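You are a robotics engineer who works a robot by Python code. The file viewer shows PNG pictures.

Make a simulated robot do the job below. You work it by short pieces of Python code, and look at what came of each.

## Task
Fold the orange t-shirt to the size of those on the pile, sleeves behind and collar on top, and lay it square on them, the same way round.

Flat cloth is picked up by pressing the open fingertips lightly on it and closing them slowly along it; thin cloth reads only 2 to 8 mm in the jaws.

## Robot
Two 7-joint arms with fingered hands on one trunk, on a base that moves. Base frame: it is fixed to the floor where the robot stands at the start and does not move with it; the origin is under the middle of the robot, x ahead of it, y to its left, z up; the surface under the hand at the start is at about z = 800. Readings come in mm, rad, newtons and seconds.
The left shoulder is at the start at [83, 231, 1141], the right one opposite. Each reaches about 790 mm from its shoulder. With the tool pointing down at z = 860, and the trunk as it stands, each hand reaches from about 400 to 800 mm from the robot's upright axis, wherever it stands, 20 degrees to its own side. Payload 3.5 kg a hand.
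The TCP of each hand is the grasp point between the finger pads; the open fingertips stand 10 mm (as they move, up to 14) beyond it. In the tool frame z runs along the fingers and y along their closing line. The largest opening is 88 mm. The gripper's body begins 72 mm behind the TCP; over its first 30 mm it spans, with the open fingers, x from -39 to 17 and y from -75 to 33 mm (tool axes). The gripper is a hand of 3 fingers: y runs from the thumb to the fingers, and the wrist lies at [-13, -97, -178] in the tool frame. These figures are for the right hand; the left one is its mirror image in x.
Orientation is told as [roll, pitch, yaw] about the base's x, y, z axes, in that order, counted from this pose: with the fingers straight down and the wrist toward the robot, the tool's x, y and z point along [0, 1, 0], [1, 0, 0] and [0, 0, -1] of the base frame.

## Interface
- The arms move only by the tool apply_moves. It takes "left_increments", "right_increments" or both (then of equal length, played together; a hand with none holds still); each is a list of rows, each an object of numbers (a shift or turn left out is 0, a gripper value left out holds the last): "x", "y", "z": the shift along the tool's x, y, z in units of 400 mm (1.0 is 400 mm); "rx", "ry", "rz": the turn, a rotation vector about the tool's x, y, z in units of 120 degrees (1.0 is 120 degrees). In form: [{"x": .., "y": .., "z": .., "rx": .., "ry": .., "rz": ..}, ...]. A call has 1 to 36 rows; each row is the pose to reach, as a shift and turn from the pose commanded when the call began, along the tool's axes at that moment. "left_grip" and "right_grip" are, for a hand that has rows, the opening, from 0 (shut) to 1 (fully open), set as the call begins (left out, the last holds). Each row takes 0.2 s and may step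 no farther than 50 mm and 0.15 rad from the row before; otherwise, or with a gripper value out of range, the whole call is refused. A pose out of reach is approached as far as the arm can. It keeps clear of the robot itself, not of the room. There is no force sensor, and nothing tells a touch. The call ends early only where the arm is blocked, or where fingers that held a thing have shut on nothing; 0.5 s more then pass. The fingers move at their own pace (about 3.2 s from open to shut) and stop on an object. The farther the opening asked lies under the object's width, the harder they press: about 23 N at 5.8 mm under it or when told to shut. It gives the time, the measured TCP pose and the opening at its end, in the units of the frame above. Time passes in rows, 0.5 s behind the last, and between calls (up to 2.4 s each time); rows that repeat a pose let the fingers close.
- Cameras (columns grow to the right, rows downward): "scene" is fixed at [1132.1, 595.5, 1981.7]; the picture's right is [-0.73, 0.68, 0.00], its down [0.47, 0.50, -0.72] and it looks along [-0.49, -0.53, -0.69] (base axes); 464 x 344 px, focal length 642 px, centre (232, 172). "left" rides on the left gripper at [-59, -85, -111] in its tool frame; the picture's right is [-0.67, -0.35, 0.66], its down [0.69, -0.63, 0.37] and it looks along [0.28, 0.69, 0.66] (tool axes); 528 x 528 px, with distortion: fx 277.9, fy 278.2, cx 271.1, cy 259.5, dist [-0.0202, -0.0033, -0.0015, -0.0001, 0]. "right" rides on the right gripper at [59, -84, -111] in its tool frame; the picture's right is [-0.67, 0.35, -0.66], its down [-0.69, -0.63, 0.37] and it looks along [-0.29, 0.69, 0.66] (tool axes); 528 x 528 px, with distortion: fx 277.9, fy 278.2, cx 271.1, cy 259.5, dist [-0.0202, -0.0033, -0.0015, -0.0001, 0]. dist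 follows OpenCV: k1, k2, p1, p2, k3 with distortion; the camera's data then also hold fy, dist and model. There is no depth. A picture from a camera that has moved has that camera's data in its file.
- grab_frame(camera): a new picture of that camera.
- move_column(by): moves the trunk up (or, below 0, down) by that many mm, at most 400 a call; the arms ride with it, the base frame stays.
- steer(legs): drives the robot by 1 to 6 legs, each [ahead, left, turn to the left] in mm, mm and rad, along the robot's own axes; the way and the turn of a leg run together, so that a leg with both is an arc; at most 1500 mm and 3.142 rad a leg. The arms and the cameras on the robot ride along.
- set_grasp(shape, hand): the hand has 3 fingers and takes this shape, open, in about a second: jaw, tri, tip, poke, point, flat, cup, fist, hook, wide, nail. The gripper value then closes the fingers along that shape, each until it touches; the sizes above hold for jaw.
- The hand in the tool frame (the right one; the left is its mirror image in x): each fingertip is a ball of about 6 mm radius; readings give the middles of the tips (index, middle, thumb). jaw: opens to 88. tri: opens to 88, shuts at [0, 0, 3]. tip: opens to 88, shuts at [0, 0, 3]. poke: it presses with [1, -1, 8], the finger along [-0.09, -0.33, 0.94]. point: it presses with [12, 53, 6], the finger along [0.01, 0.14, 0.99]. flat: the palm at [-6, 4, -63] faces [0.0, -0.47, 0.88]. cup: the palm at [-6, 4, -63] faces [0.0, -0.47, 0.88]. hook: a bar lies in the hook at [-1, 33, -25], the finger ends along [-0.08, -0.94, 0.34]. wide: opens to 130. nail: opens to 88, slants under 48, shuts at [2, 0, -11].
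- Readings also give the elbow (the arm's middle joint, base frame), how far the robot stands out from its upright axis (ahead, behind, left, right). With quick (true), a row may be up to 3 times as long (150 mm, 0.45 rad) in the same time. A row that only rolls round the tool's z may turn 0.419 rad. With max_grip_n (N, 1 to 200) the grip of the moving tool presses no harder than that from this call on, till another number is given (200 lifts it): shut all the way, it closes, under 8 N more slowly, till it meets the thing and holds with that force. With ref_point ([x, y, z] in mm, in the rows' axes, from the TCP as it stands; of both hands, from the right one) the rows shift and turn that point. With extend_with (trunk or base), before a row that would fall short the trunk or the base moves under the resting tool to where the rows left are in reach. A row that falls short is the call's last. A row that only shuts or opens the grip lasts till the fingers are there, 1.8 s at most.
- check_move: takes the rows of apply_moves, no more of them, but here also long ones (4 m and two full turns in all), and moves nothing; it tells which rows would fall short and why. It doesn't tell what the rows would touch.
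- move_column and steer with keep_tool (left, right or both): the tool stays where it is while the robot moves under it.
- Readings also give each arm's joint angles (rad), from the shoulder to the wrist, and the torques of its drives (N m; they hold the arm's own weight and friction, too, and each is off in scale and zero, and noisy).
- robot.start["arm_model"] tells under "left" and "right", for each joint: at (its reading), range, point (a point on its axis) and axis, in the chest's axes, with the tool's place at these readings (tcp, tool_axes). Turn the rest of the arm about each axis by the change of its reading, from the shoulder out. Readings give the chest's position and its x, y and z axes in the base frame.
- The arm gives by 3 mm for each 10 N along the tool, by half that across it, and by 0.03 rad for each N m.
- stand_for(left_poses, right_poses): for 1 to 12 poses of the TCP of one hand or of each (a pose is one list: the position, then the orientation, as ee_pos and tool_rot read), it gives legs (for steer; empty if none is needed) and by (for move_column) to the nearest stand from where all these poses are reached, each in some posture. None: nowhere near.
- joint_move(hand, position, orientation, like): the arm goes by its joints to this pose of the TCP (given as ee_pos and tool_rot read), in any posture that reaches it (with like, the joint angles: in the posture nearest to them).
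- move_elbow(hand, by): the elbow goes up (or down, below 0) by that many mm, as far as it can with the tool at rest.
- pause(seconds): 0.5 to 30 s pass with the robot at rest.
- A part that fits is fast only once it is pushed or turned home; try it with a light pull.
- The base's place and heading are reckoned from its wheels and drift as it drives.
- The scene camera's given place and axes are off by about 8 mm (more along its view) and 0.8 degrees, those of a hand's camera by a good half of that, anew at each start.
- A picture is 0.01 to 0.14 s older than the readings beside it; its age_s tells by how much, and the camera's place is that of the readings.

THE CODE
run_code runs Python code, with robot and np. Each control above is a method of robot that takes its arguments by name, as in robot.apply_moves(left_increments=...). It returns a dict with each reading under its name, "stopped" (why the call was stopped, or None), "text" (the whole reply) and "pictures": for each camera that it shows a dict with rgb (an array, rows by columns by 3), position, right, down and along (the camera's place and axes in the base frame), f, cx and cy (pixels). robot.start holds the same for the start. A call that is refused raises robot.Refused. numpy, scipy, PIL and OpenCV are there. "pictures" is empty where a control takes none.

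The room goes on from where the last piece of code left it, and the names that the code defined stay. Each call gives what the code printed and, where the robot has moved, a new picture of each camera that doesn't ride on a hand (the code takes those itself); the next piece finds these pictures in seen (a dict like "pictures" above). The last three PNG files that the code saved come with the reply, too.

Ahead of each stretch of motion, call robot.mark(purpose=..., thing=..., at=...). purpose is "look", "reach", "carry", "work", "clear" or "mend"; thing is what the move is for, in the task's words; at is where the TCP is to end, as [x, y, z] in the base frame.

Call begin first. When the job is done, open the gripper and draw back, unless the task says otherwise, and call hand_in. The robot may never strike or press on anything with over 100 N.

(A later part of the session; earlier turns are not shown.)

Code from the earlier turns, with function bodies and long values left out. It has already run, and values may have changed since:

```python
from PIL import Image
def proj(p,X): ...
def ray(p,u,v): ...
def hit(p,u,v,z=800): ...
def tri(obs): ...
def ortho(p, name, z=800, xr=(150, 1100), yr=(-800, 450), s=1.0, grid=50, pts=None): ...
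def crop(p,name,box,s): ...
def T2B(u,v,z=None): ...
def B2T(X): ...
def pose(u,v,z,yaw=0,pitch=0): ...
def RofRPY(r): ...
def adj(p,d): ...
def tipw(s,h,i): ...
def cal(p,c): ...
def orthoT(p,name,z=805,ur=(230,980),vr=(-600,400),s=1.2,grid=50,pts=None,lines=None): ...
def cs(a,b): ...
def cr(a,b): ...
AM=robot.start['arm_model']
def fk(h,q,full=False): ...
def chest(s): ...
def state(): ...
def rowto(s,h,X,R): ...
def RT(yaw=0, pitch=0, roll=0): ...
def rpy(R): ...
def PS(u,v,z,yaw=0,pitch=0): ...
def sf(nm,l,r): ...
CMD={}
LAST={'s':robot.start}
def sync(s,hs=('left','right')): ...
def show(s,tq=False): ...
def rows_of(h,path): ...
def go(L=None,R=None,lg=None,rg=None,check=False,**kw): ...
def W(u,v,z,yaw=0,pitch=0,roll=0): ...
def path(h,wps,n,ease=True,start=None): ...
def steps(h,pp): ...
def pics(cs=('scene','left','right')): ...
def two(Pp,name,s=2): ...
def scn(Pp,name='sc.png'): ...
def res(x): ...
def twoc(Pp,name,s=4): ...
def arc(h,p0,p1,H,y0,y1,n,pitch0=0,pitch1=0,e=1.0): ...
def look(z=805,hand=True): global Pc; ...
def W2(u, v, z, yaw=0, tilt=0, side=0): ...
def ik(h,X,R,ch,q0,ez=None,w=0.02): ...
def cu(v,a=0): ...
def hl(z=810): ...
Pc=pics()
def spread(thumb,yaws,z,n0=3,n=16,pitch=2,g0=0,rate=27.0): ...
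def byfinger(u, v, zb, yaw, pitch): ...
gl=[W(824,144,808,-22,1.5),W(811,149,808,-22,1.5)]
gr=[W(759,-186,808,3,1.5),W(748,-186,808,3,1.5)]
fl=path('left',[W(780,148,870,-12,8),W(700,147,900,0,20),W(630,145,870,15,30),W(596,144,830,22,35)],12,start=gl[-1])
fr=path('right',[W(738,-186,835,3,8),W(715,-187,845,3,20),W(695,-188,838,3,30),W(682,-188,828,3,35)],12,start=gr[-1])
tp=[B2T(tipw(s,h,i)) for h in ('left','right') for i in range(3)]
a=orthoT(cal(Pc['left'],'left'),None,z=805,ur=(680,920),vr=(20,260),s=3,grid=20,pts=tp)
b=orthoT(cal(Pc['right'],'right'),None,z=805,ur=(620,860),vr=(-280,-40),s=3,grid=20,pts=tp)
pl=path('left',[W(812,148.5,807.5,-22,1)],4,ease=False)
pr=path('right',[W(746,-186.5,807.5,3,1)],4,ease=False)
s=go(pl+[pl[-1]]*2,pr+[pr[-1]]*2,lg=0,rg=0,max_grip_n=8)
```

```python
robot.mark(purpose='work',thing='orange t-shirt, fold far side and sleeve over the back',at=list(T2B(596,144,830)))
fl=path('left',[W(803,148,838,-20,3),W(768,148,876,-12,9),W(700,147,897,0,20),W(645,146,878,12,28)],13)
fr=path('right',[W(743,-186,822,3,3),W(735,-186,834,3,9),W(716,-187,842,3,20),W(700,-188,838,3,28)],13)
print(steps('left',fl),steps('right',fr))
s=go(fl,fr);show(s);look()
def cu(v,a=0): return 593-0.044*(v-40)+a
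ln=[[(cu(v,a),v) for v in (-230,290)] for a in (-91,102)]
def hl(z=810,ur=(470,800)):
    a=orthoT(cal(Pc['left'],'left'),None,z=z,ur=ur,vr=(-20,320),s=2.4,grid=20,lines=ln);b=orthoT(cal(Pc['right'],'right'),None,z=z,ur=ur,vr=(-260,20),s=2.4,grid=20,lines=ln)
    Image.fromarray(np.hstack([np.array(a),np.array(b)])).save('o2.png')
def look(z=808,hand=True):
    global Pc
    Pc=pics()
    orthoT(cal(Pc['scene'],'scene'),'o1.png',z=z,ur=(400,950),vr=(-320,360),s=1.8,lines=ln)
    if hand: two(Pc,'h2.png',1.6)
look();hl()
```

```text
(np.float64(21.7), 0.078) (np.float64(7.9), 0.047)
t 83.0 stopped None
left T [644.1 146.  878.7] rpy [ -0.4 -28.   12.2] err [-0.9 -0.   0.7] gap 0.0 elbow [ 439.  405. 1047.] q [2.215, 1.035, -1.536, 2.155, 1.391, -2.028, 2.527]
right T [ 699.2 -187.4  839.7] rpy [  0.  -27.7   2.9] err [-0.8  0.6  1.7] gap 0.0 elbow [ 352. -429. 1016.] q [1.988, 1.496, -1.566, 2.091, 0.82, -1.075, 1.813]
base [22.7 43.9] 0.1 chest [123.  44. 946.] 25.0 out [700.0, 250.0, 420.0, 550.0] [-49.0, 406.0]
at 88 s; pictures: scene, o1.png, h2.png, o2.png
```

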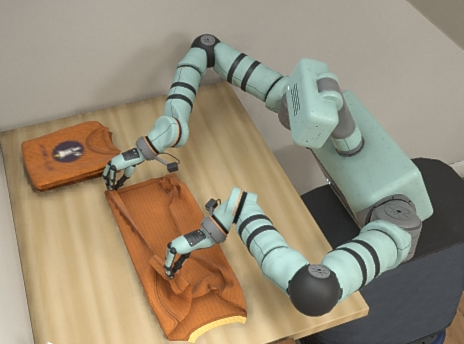

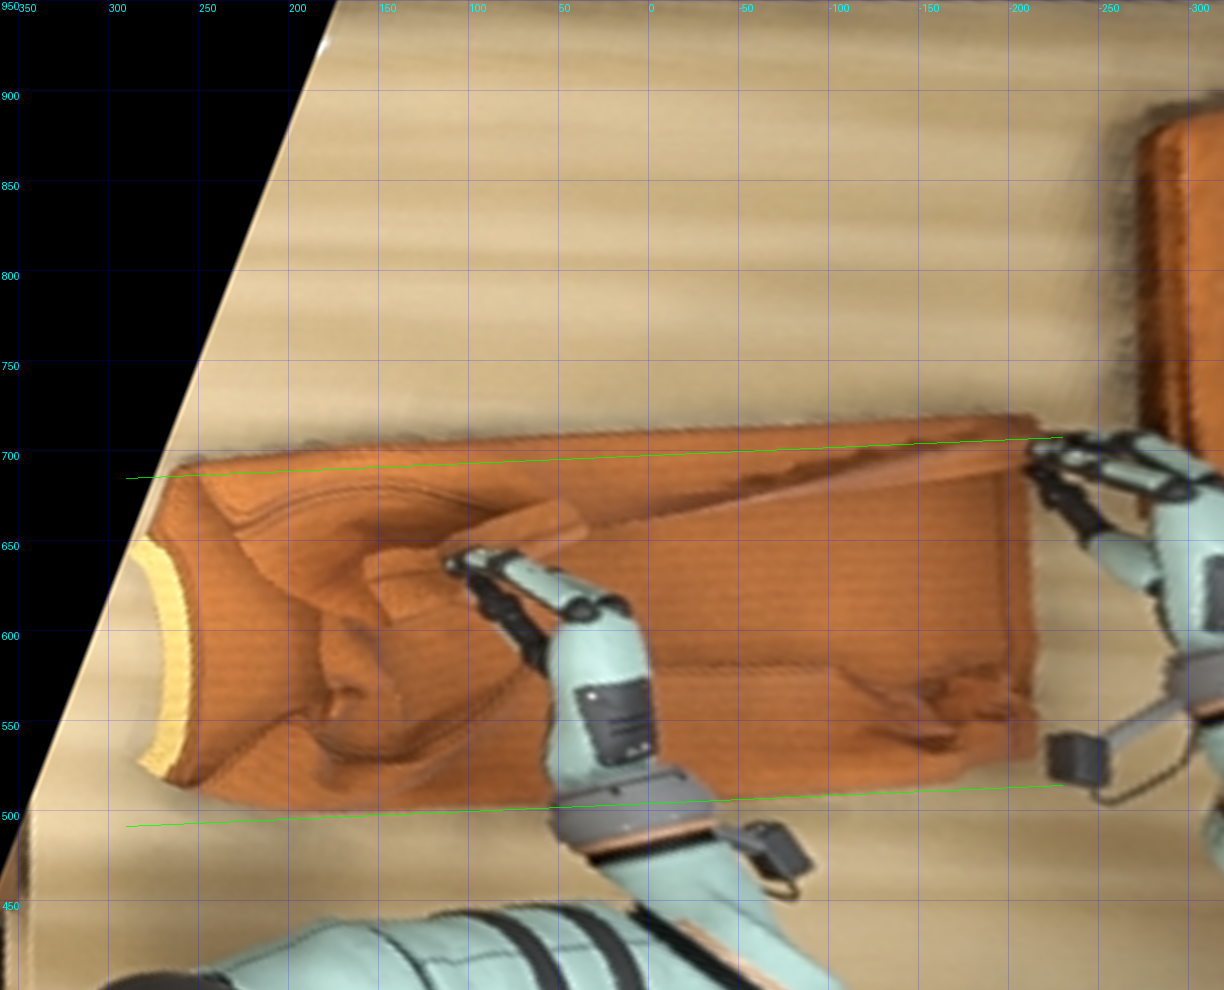

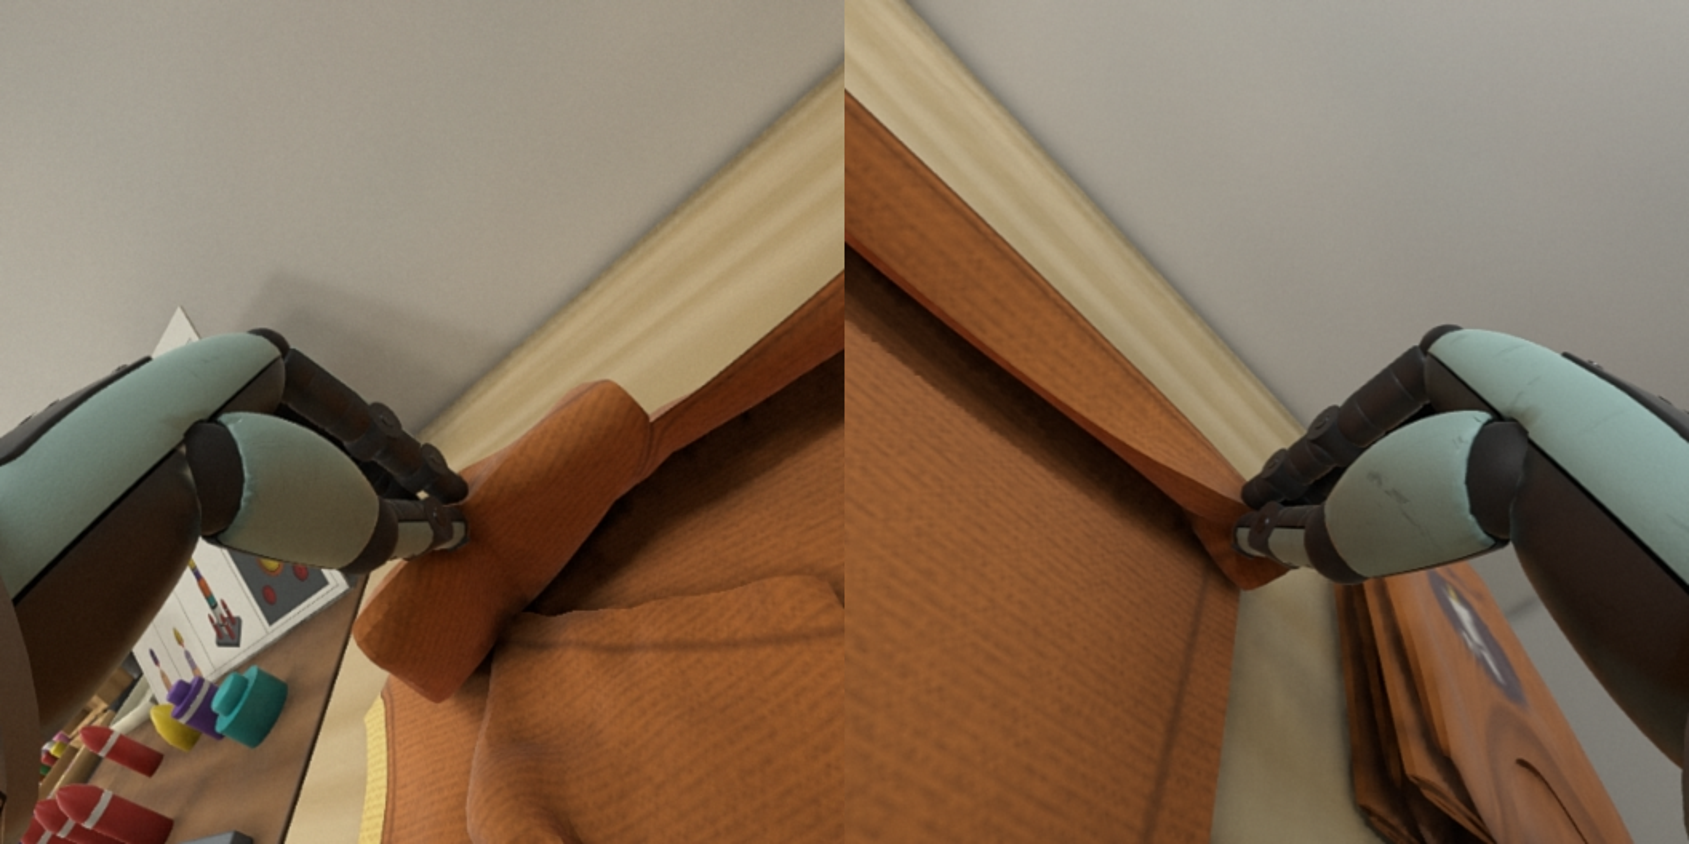

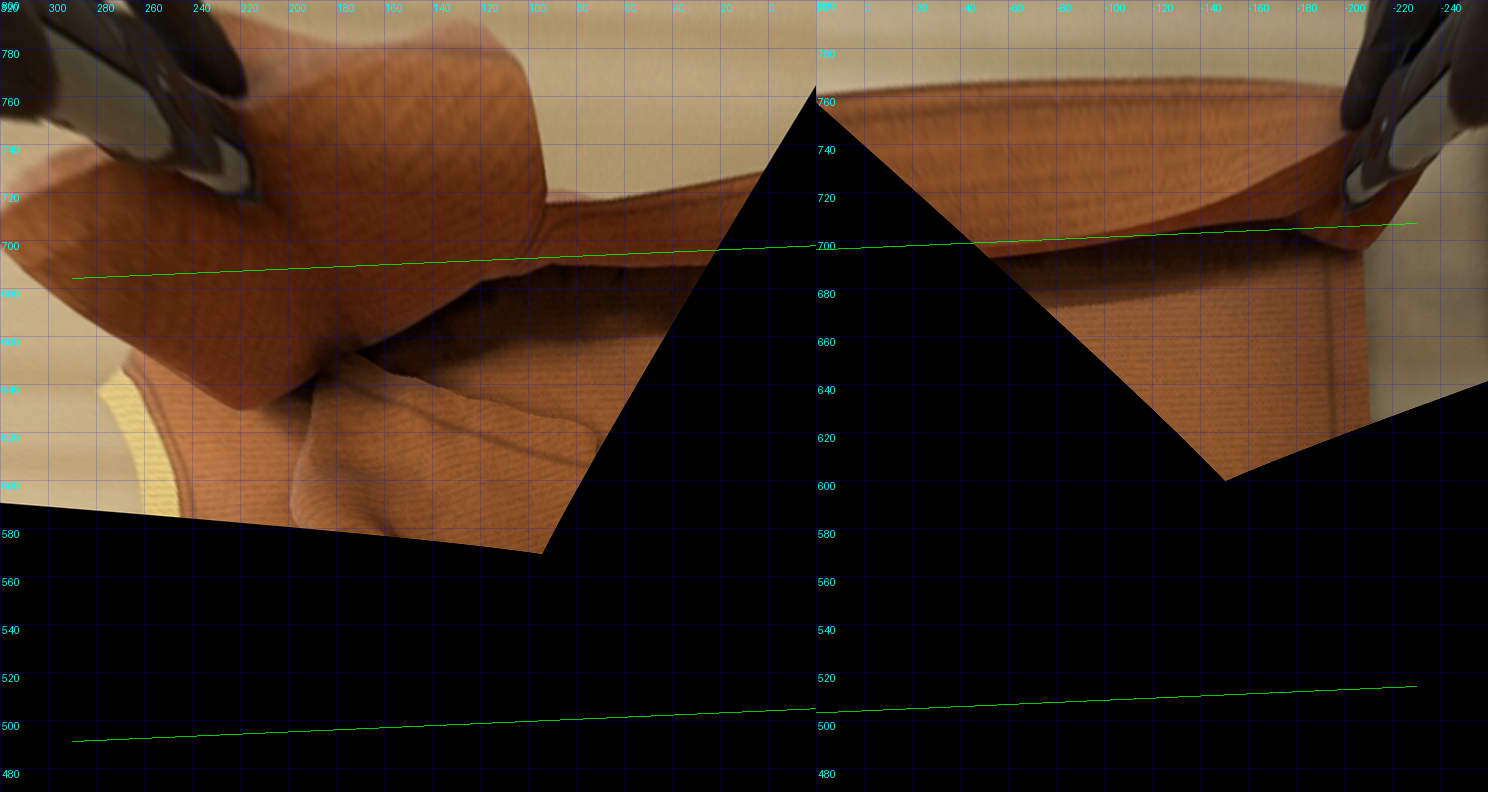

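```python
fl=path('left',[W(610,145,860,18,32),W(584,144,840,22,35)],7)
fr=path('right',[W(684,-188,833,3,32),W(672,-189,826,3,35)],7)
s=go(fl,fr);show(s);look();hl()
```

```text
!! time: 93.7
left_ee_pos: [650.9, -113.2, 889.3]
left_tool_rot: [-0.007, -0.499, -0.185]
left_finger_gap: 0.0
left_shape: jaw
left_fingertips: [[-5.8, 2.8, 4.7], [9.4, 1.7, 4.0], [0.7, -8.7, 2.2]]
left_joint angles: [1.59, 0.777, -0.752, 2.136, 1.344, -2.585, 2.314]
left_joint torques: [9.1, 3.4, 6.23, 0.16, -0.65, -0.38, -0.02]
left_elbow: [571.0, 180.0, 882.0]
right_ee_pos: [571.4, -442.9, 842.0]
right_tool_rot: [0.0, -0.485, -0.345]
right_finger_gap: 0.0
right_shape: jaw
right_fingertips: [[3.8, 2.9, 4.1], [-9.0, 0.8, 3.8], [-0.8, -9.1, 3.8]]
right_joint angles: [1.986, 1.496, -1.566, 2.089, 0.82, -1.075, 1.813]
right_joint torques: [9.83, 2.57, 5.19, -1.12, -0.4, 0.0, 0.01]
right_elbow: [159.0, -531.0, 1017.0]
left joints allow a turn about the tool's z of: [3.491, 0.0]
right joints allow a turn about the tool's z of: [1.047, -0.524]
trunk travel left (down, up): [-49.0, 405.0]
robot x, y, heading: [37.9, 31.7, -0.395]
stands out: [700.0, 250.0, 410.0, 550.0]
chest position: [129.2, -6.8, 946.7]
chest axes: [[0.8378, -0.3496, -0.4193], [0.3855, 0.9227, 0.0012], [0.3865, -0.1626, 0.9078]]
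stopped in row 1 (left hand): the arm was blocked; the commanded pose is now the measured one
t 93.7 stopped stopped in row 1 (left hand): the arm was blocked; the commanded pose is now the measured one
left T [644.2 146.8 889.3] rpy [ -0.4 -28.6  12.1] err [60.2  2.8 49.3] gap 0.0 elbow [457. 386. 882.] q [1.59, 0.777, -0.752, 2.136, 1.344, -2.585, 2.314]
right T [ 698.1 -188.1  842. ] rpy [  0.  -27.8   2.9] err [26.1  0.9 16. ] gap 0.0 elbow [ 352. -429. 1017.] q [1.986, 1.496, -1.566, 2.089, 0.82, -1.075, 1.813]
base [22.7 43.9] 0.1 chest [122.  44. 947.] 24.8 out [700.0, 250.0, 410.0, 550.0] [-49.0, 405.0]
at 96 s; pictures: scene, o1.png, h2.png, o2.png
```

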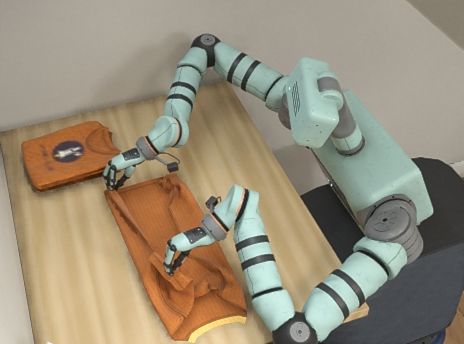

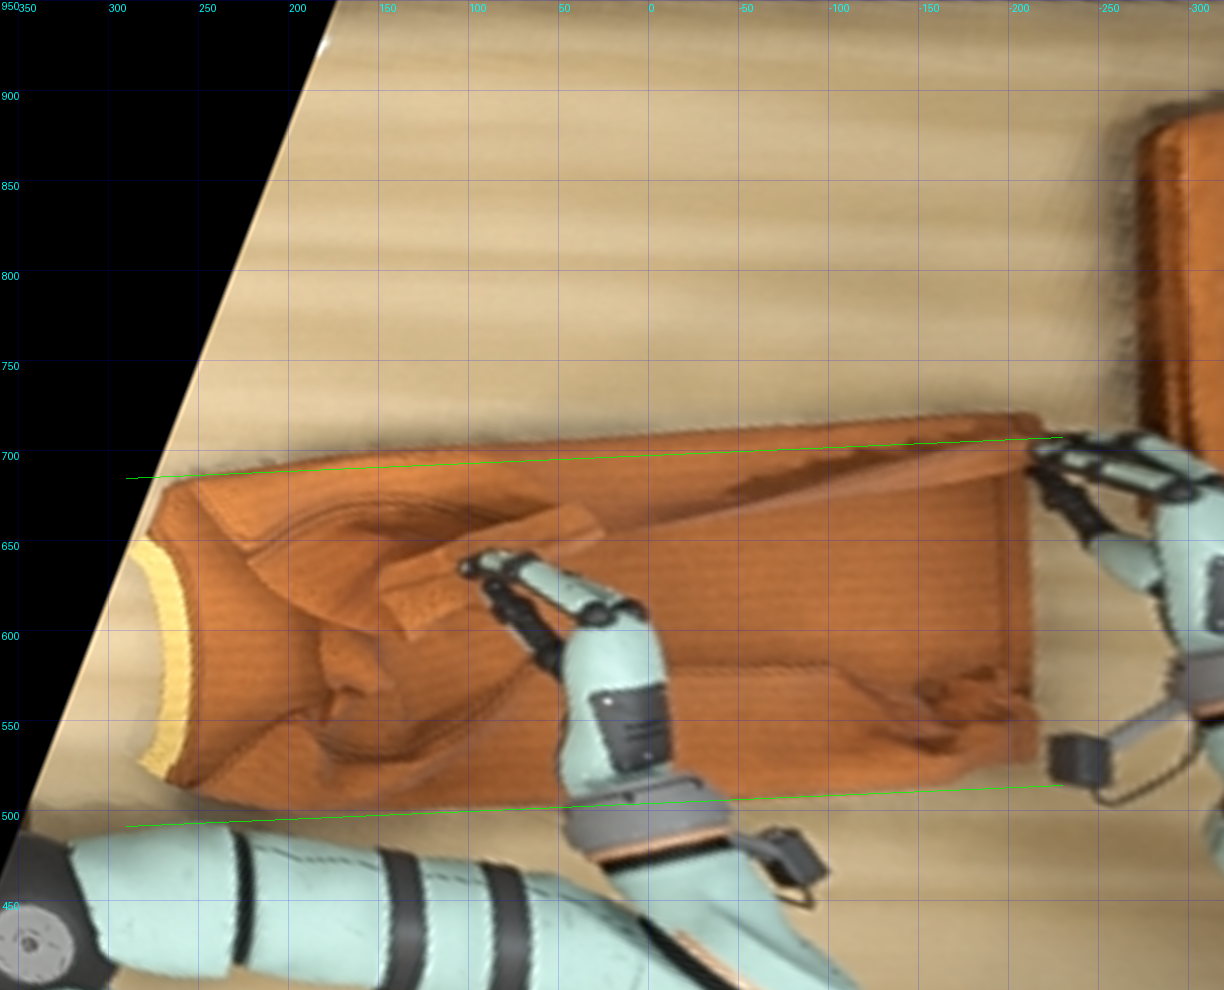

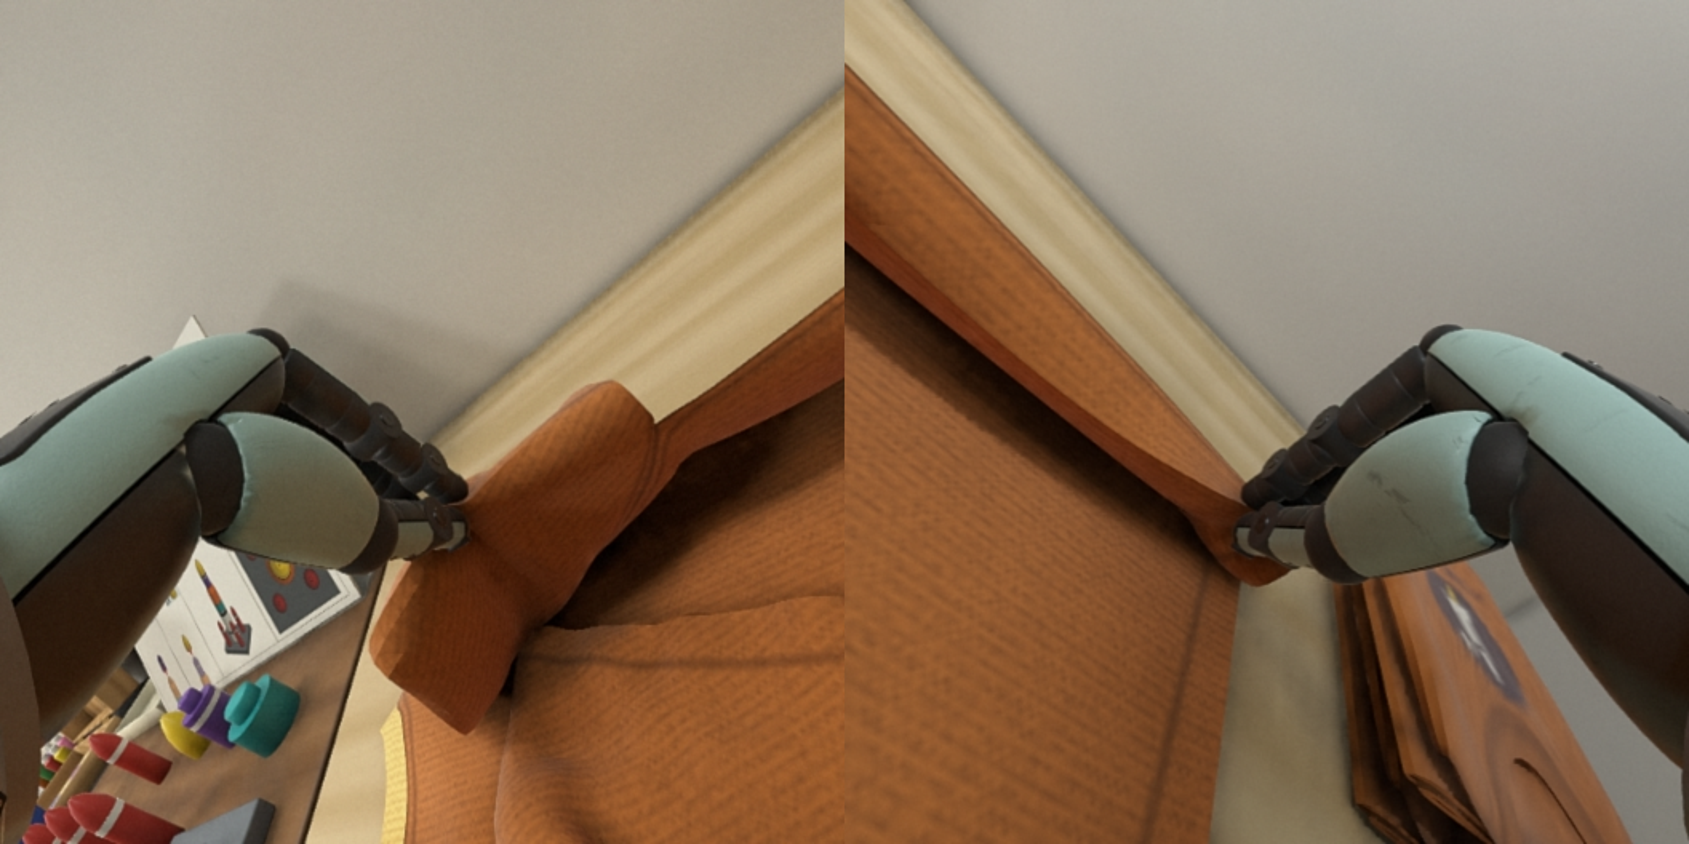

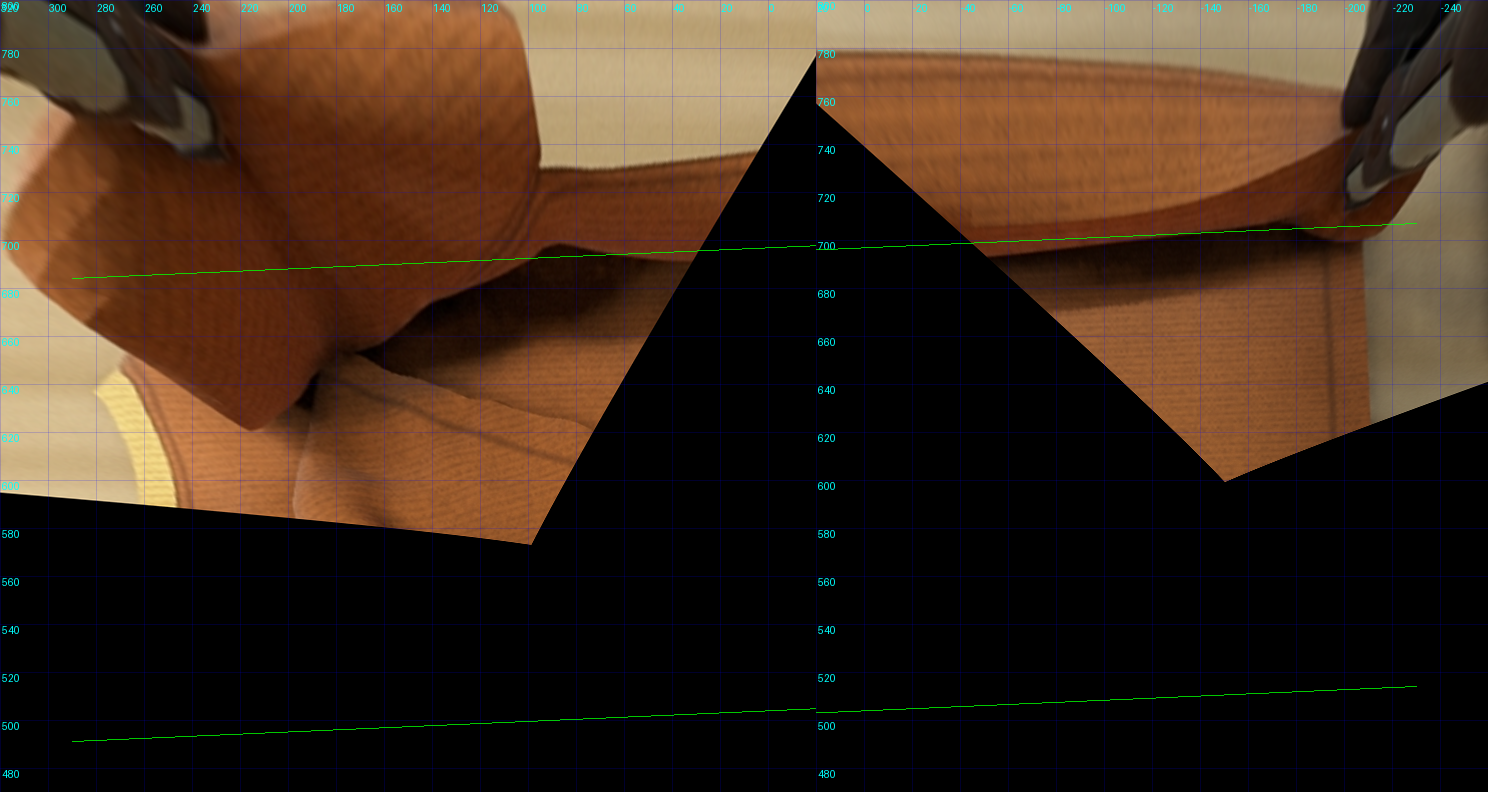

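```python
sync(s);ch=chest(s)
def ikq(h,pose,ez,q0=None,ch_=None):
    q0=np.array(LAST['s'][h+'_joint angles']) if q0 is None else np.array(q0)
    q,e,el=ik(h,*pose,ch_ or ch,q0,ez,w=1.0)
    rg=np.array(AM[h]['range']);m=np.minimum(q-rg[:,0],rg[:,1]-q)
    return q,e,el,round(float(m.min()),2),int(m.argmin())+1
qup=[2.215,1.035,-1.536,2.155,1.391,-2.028,2.527]
for yaw,pitch in ((22,35),(10,25),(0,25),(0,15),(-10,20)):
    for ez in (900,980,1040):
        q,e,el,m,j=ikq('left',W(584,144,840,yaw,pitch),ez,qup);print(yaw,pitch,ez,e,el,q.round(2),m,j)
X,R_,pts=fk('left',s['left_joint angles'],True);print(B2T(ch[0]+pts@ch[1].T).round())
scn(Pc)
```

```text
22 35 900 37.3 [457. 401. 906.] [ 1.68  0.87 -1.16  2.28  1.51 -2.83  2.96] 0.03 6
22 35 980 36.3 [460. 395. 980.] [ 1.96  0.93 -1.41  2.27  1.57 -2.61  2.97] 0.03 7
22 35 1040 36.4 [ 454.  379. 1040.] [ 2.21  0.94 -1.65  2.26  1.57 -2.39  2.97] 0.03 7
10 25 900 0.0 [453. 407. 900.] [ 1.64  0.88 -0.98  2.34  1.58 -2.7   2.71] 0.16 6
10 25 980 0.0 [452. 413. 980.] [ 1.93  1.   -1.31  2.35  1.51 -2.38  2.72] 0.17 4
10 25 1040 0.0 [ 443.  403. 1040.] [ 2.19  1.02 -1.59  2.35  1.46 -2.15  2.75] 0.16 4
0 25 900 0.0 [437. 437. 900.] [ 1.58  0.98 -0.93  2.39  1.29 -2.27  2.28] 0.12 4
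0 25 980 0.0 [434. 443. 980.] [ 1.89  1.11 -1.29  2.4   1.27 -2.05  2.39] 0.11 4
0 25 1040 0.0 [ 426.  433. 1040.] [ 2.18  1.13 -1.61  2.4   1.23 -1.86  2.48] 0.11 4
0 15 900 0.0 [441. 431. 900.] [ 1.58  0.95 -0.82  2.3   1.52 -2.31  2.23] 0.21 4
0 15 980 0.0 [434. 444. 980.] [ 1.88  1.11 -1.18  2.31  1.47 -1.99  2.26] 0.2 4
0 15 1040 0.0 [ 423.  438. 1040.] [ 2.16  1.15 -1.51  2.31  1.41 -1.76  2.29] 0.2 4
-10 20 900 0.0 [421. 460. 900.] [ 1.52  1.06 -0.81  2.37  1.27 -1.96  1.93] 0.14 4
-10 20 980 0.0 [415. 469. 980.] [ 1.84  1.21 -1.2   2.38  1.22 -1.71  2.04] 0.13 4
-10 20 1040 0.0 [ 406.  461. 1040.] [ 2.16  1.25 -1.57  2.38  1.16 -1.53  2.13] 0.13 4
[[ 156.  218.  932.]
 [ 182.  279.  941.]
 [ 261.  318.  920.]
 [ 458.  387.  881.]
 [ 482.  302.  920.]
 [ 472.  126. 1001.]
 [ 522.  136.  979.]]
at 96 s; pictures: sc.png
```

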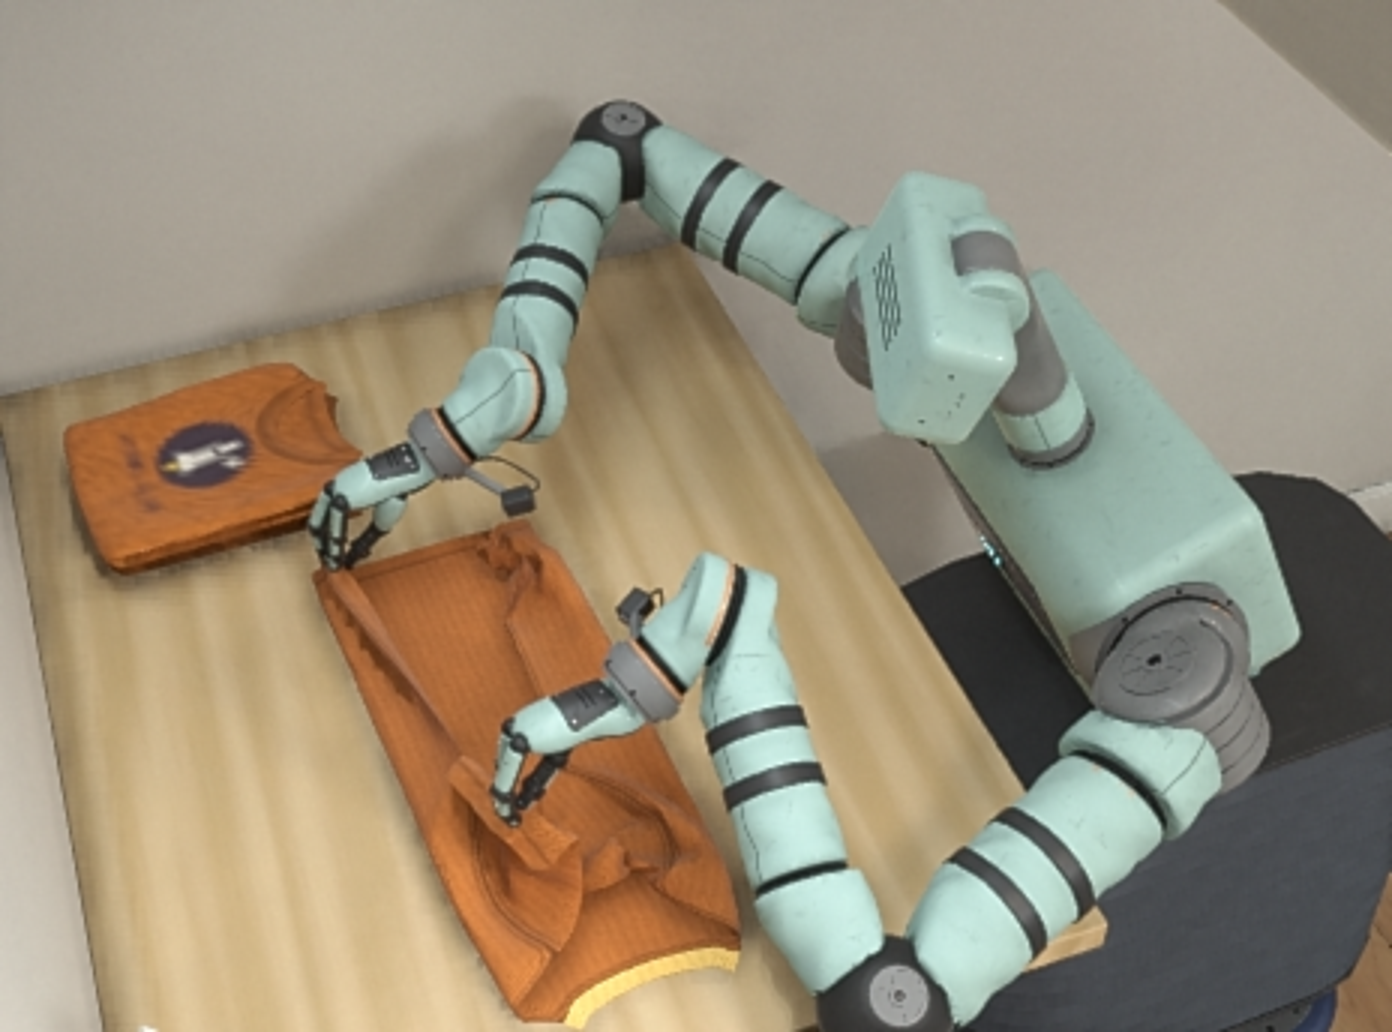

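```python
robot.mark(purpose='mend',thing='left elbow, up and clear of the table',at=list(CMD['left'][0]))
s=robot.move_elbow(hand='left',by=140);sync(s);show(s);ch=chest(s)
def trace(h,pp,ez=None,ch_=None,q0=None,every=1):
    # follow the path with my own IK near the present elbow height; report margins
    q=np.array(LAST['s'][h+'_joint angles']) if q0 is None else np.array(q0)
    ez=LAST['s'][h+'_elbow'][2] if ez is None else ez
    worst=9;E=0;els=[];wj=0
    for k,p in enumerate(pp):
        if k%every and k!=len(pp)-1: continue
        q,e,el,m,j=ikq(h,p,ez,q,ch_);els.append(el);E=max(E,e)
        if m<worst: worst,wj,wk=m,j,k
    els=np.array(els)
    print(h,'max err',E,'least margin',worst,'joint',wj,'row',wk,'elbow v',els[:,1].min(),els[:,1].max(),'z',els[:,2].min(),'end q',q.round(2))
    return q
fl=path('left',[W(610,145,866,5,22),W(586,144,840,2,16)],7)
fr=path('right',[W(684,-188,833,3,31),W(672,-189,826,3,33)],7)
trace('left',fl);trace('right',fr)
```

```text
t 97.7 stopped None
left T [644.7 146.7 888.4] rpy [ -0.4 -28.4  12.1] err [0. 0. 0.] gap 0.0 elbow [ 442.  410. 1026.] q [2.11, 1.031, -1.388, 2.154, 1.405, -2.121, 2.491]
right T [ 699.5 -187.3  839.2] rpy [  0.  -27.6   2.9] err [0. 0. 0.] gap 0.0 elbow [ 353. -428. 1016.] q [1.984, 1.492, -1.566, 2.089, 0.819, -1.075, 1.815]
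base [22.7 43.9] 0.1 chest [123.  44. 946.] 24.9 out [700.0, 250.0, 430.0, 550.0] [-49.0, 405.0]
left max err 0 least margin 0.2 joint 4 row 6 elbow v 413.0 436.0 z 1026.0 end q [ 2.1   1.13 -1.44  2.31  1.44 -1.87  2.35]
right max err 0 least margin 0.29 joint 4 row 6 elbow v -436.0 -428.0 z 1016.0 end q [ 2.    1.54 -1.7   2.23  0.56 -1.13  2.06]
at 98 s; pictures: scene
```

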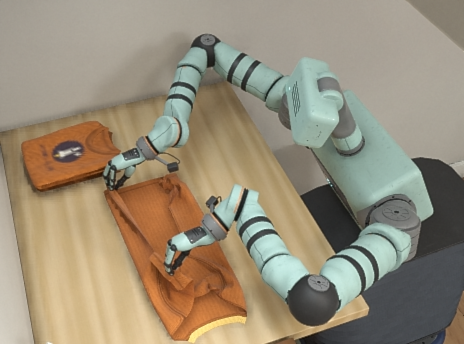

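```python
robot.mark(purpose='work',thing='orange t-shirt, lay far side and sleeve on the back',at=list(T2B(586,144,840)))
s=go(fl,fr);show(s);look();hl()
```

```text
t 100.4 stopped None
left T [586.1 144.3 840.1] rpy [ -0.1 -16.1   2. ] err [0.1 0.3 0.1] gap 0.0 elbow [ 430.  439. 1011.] q [2.019, 1.126, -1.333, 2.321, 1.459, -1.941, 2.344]
right T [ 671.8 -188.6  826.5] rpy [ -0.3 -32.8   3.1] err [-0.2  0.4  0.5] gap 0.0 elbow [ 338. -441. 1005.] q [1.88, 1.546, -1.545, 2.236, 0.609, -1.161, 1.997]
base [22.7 43.9] 0.1 chest [123.  44. 946.] 24.9 out [670.0, 250.0, 460.0, 560.0] [-49.0, 405.0]
at 100 s; pictures: scene, o1.png, h2.png, o2.png
```

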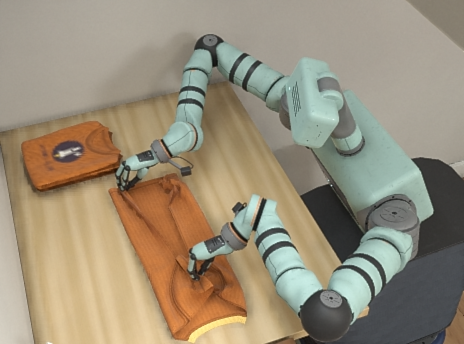

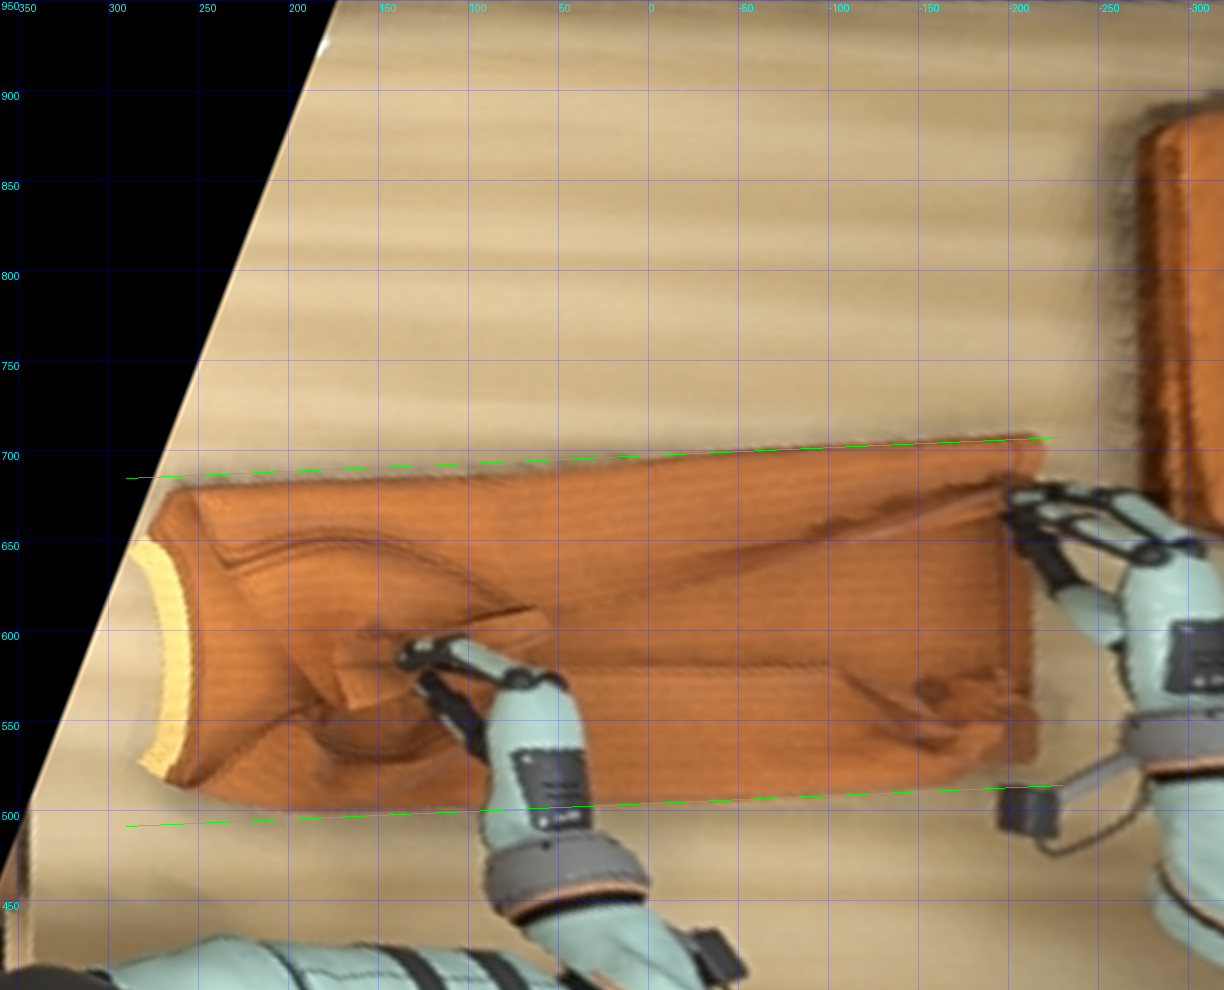

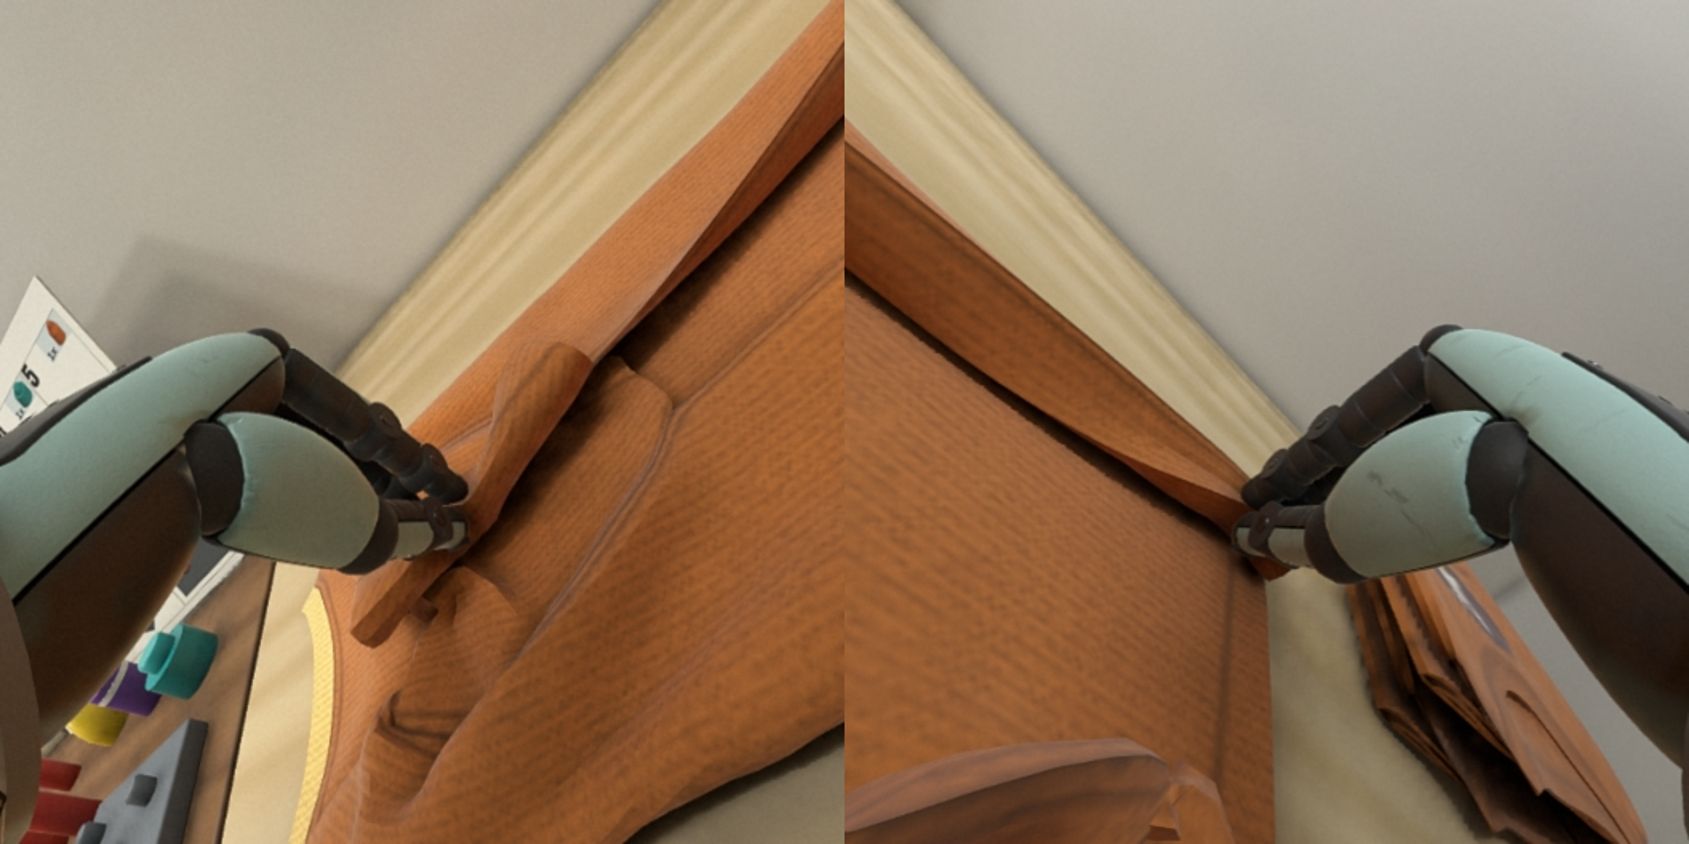

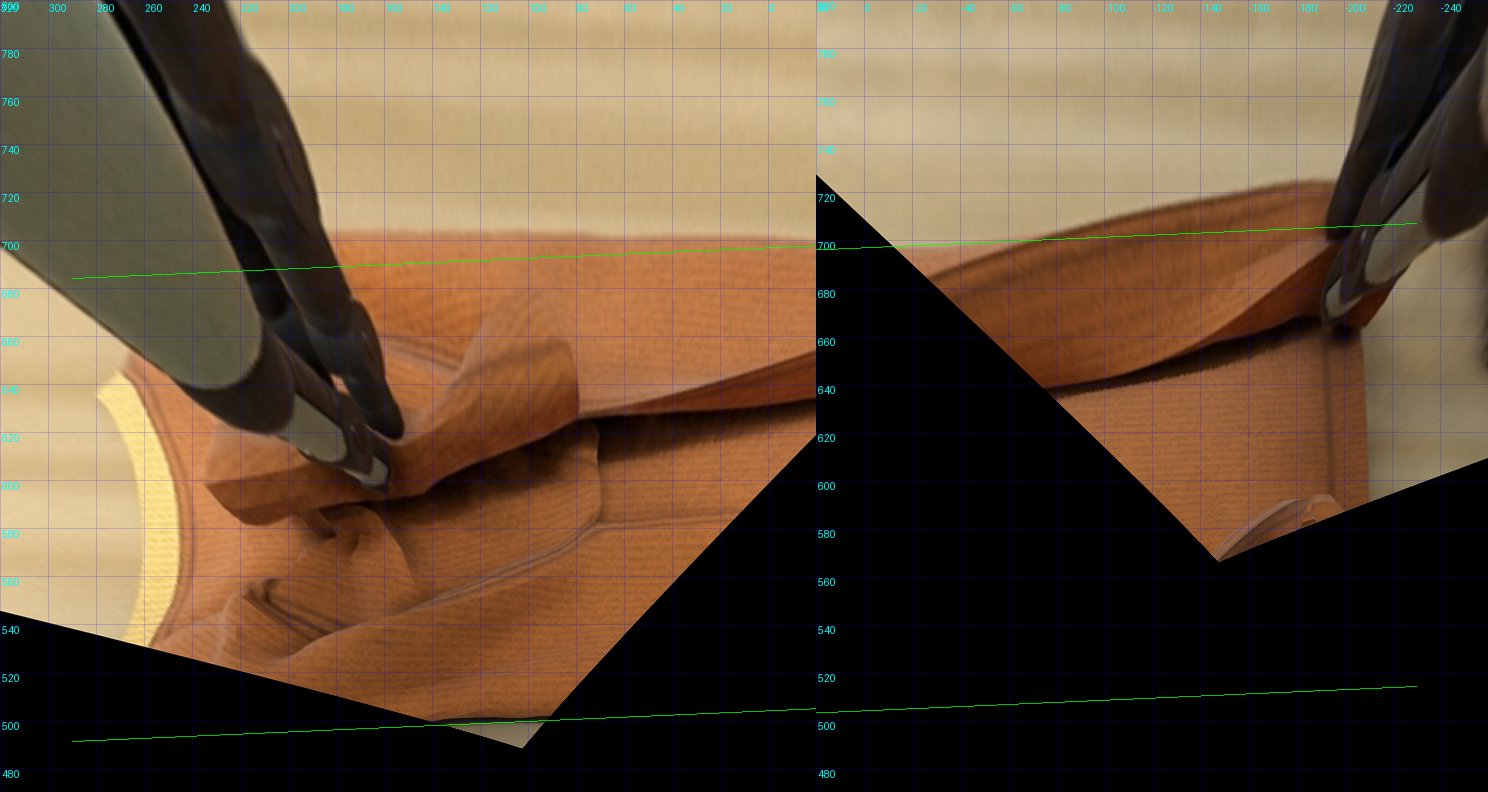

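```python
fl=path('left',[W(592,144,840,2,14)],3,ease=False);fr=path('right',[W(672,-189,826,3,28)],3,ease=False)
fl+=path('left',[W(565,142,836,0,6),W(538,140,836,-2,-2),W(535,145,870,-8,-4)],9,start=fl[-1])
fr+=path('right',[W(648,-189,823,3,14),W(618,-189,821,3,4),W(605,-185,865,6,2)],9,start=fr[-1])
print(steps('left',fl),steps('right',fr));trace('left',fl,every=2);trace('right',fr,every=2)
robot.mark(purpose='clear',thing='orange t-shirt, let go of the far flap',at=list(fl[-1][0]))
s=go(fl,fr,lg=0.25,rg=0.25);show(s);look();hl()
```

```text
(np.float64(14.8), 0.056) (np.float64(20.1), 0.079)
left max err 0 least margin 0.21 joint 4 row 0 elbow v 438.0 452.0 z 1011.0 end q [ 1.98  1.17 -1.06  2.24  1.96 -1.94  2.01]
right max err 0 least margin 0.3 joint 4 row 0 elbow v -442.0 -439.0 z 1005.0 end q [ 1.78  1.54 -1.03  2.14  1.73 -1.51  1.45]
t 103.3 stopped None
left T [534.7 145.9 870.2] rpy [ 0.1  3.9 -8.1] err [-0.3  0.9  0.2] gap 22.1 elbow [ 409.  454. 1038.] q [2.108, 1.213, -1.203, 2.251, 1.943, -1.813, 1.972]
right T [ 605.1 -184.5  865.5] rpy [ 0.1 -2.   6.1] err [0.1 0.5 0.5] gap 22.3 elbow [ 322. -435. 1052.] q [2.241, 1.592, -1.573, 2.15, 1.695, -1.309, 1.424]
base [22.7 43.9] 0.1 chest [123.  44. 946.] 24.9 out [630.0, 250.0, 470.0, 550.0] [-49.0, 405.0]
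at 103 s; pictures: scene, o1.png, h2.png, o2.png
```

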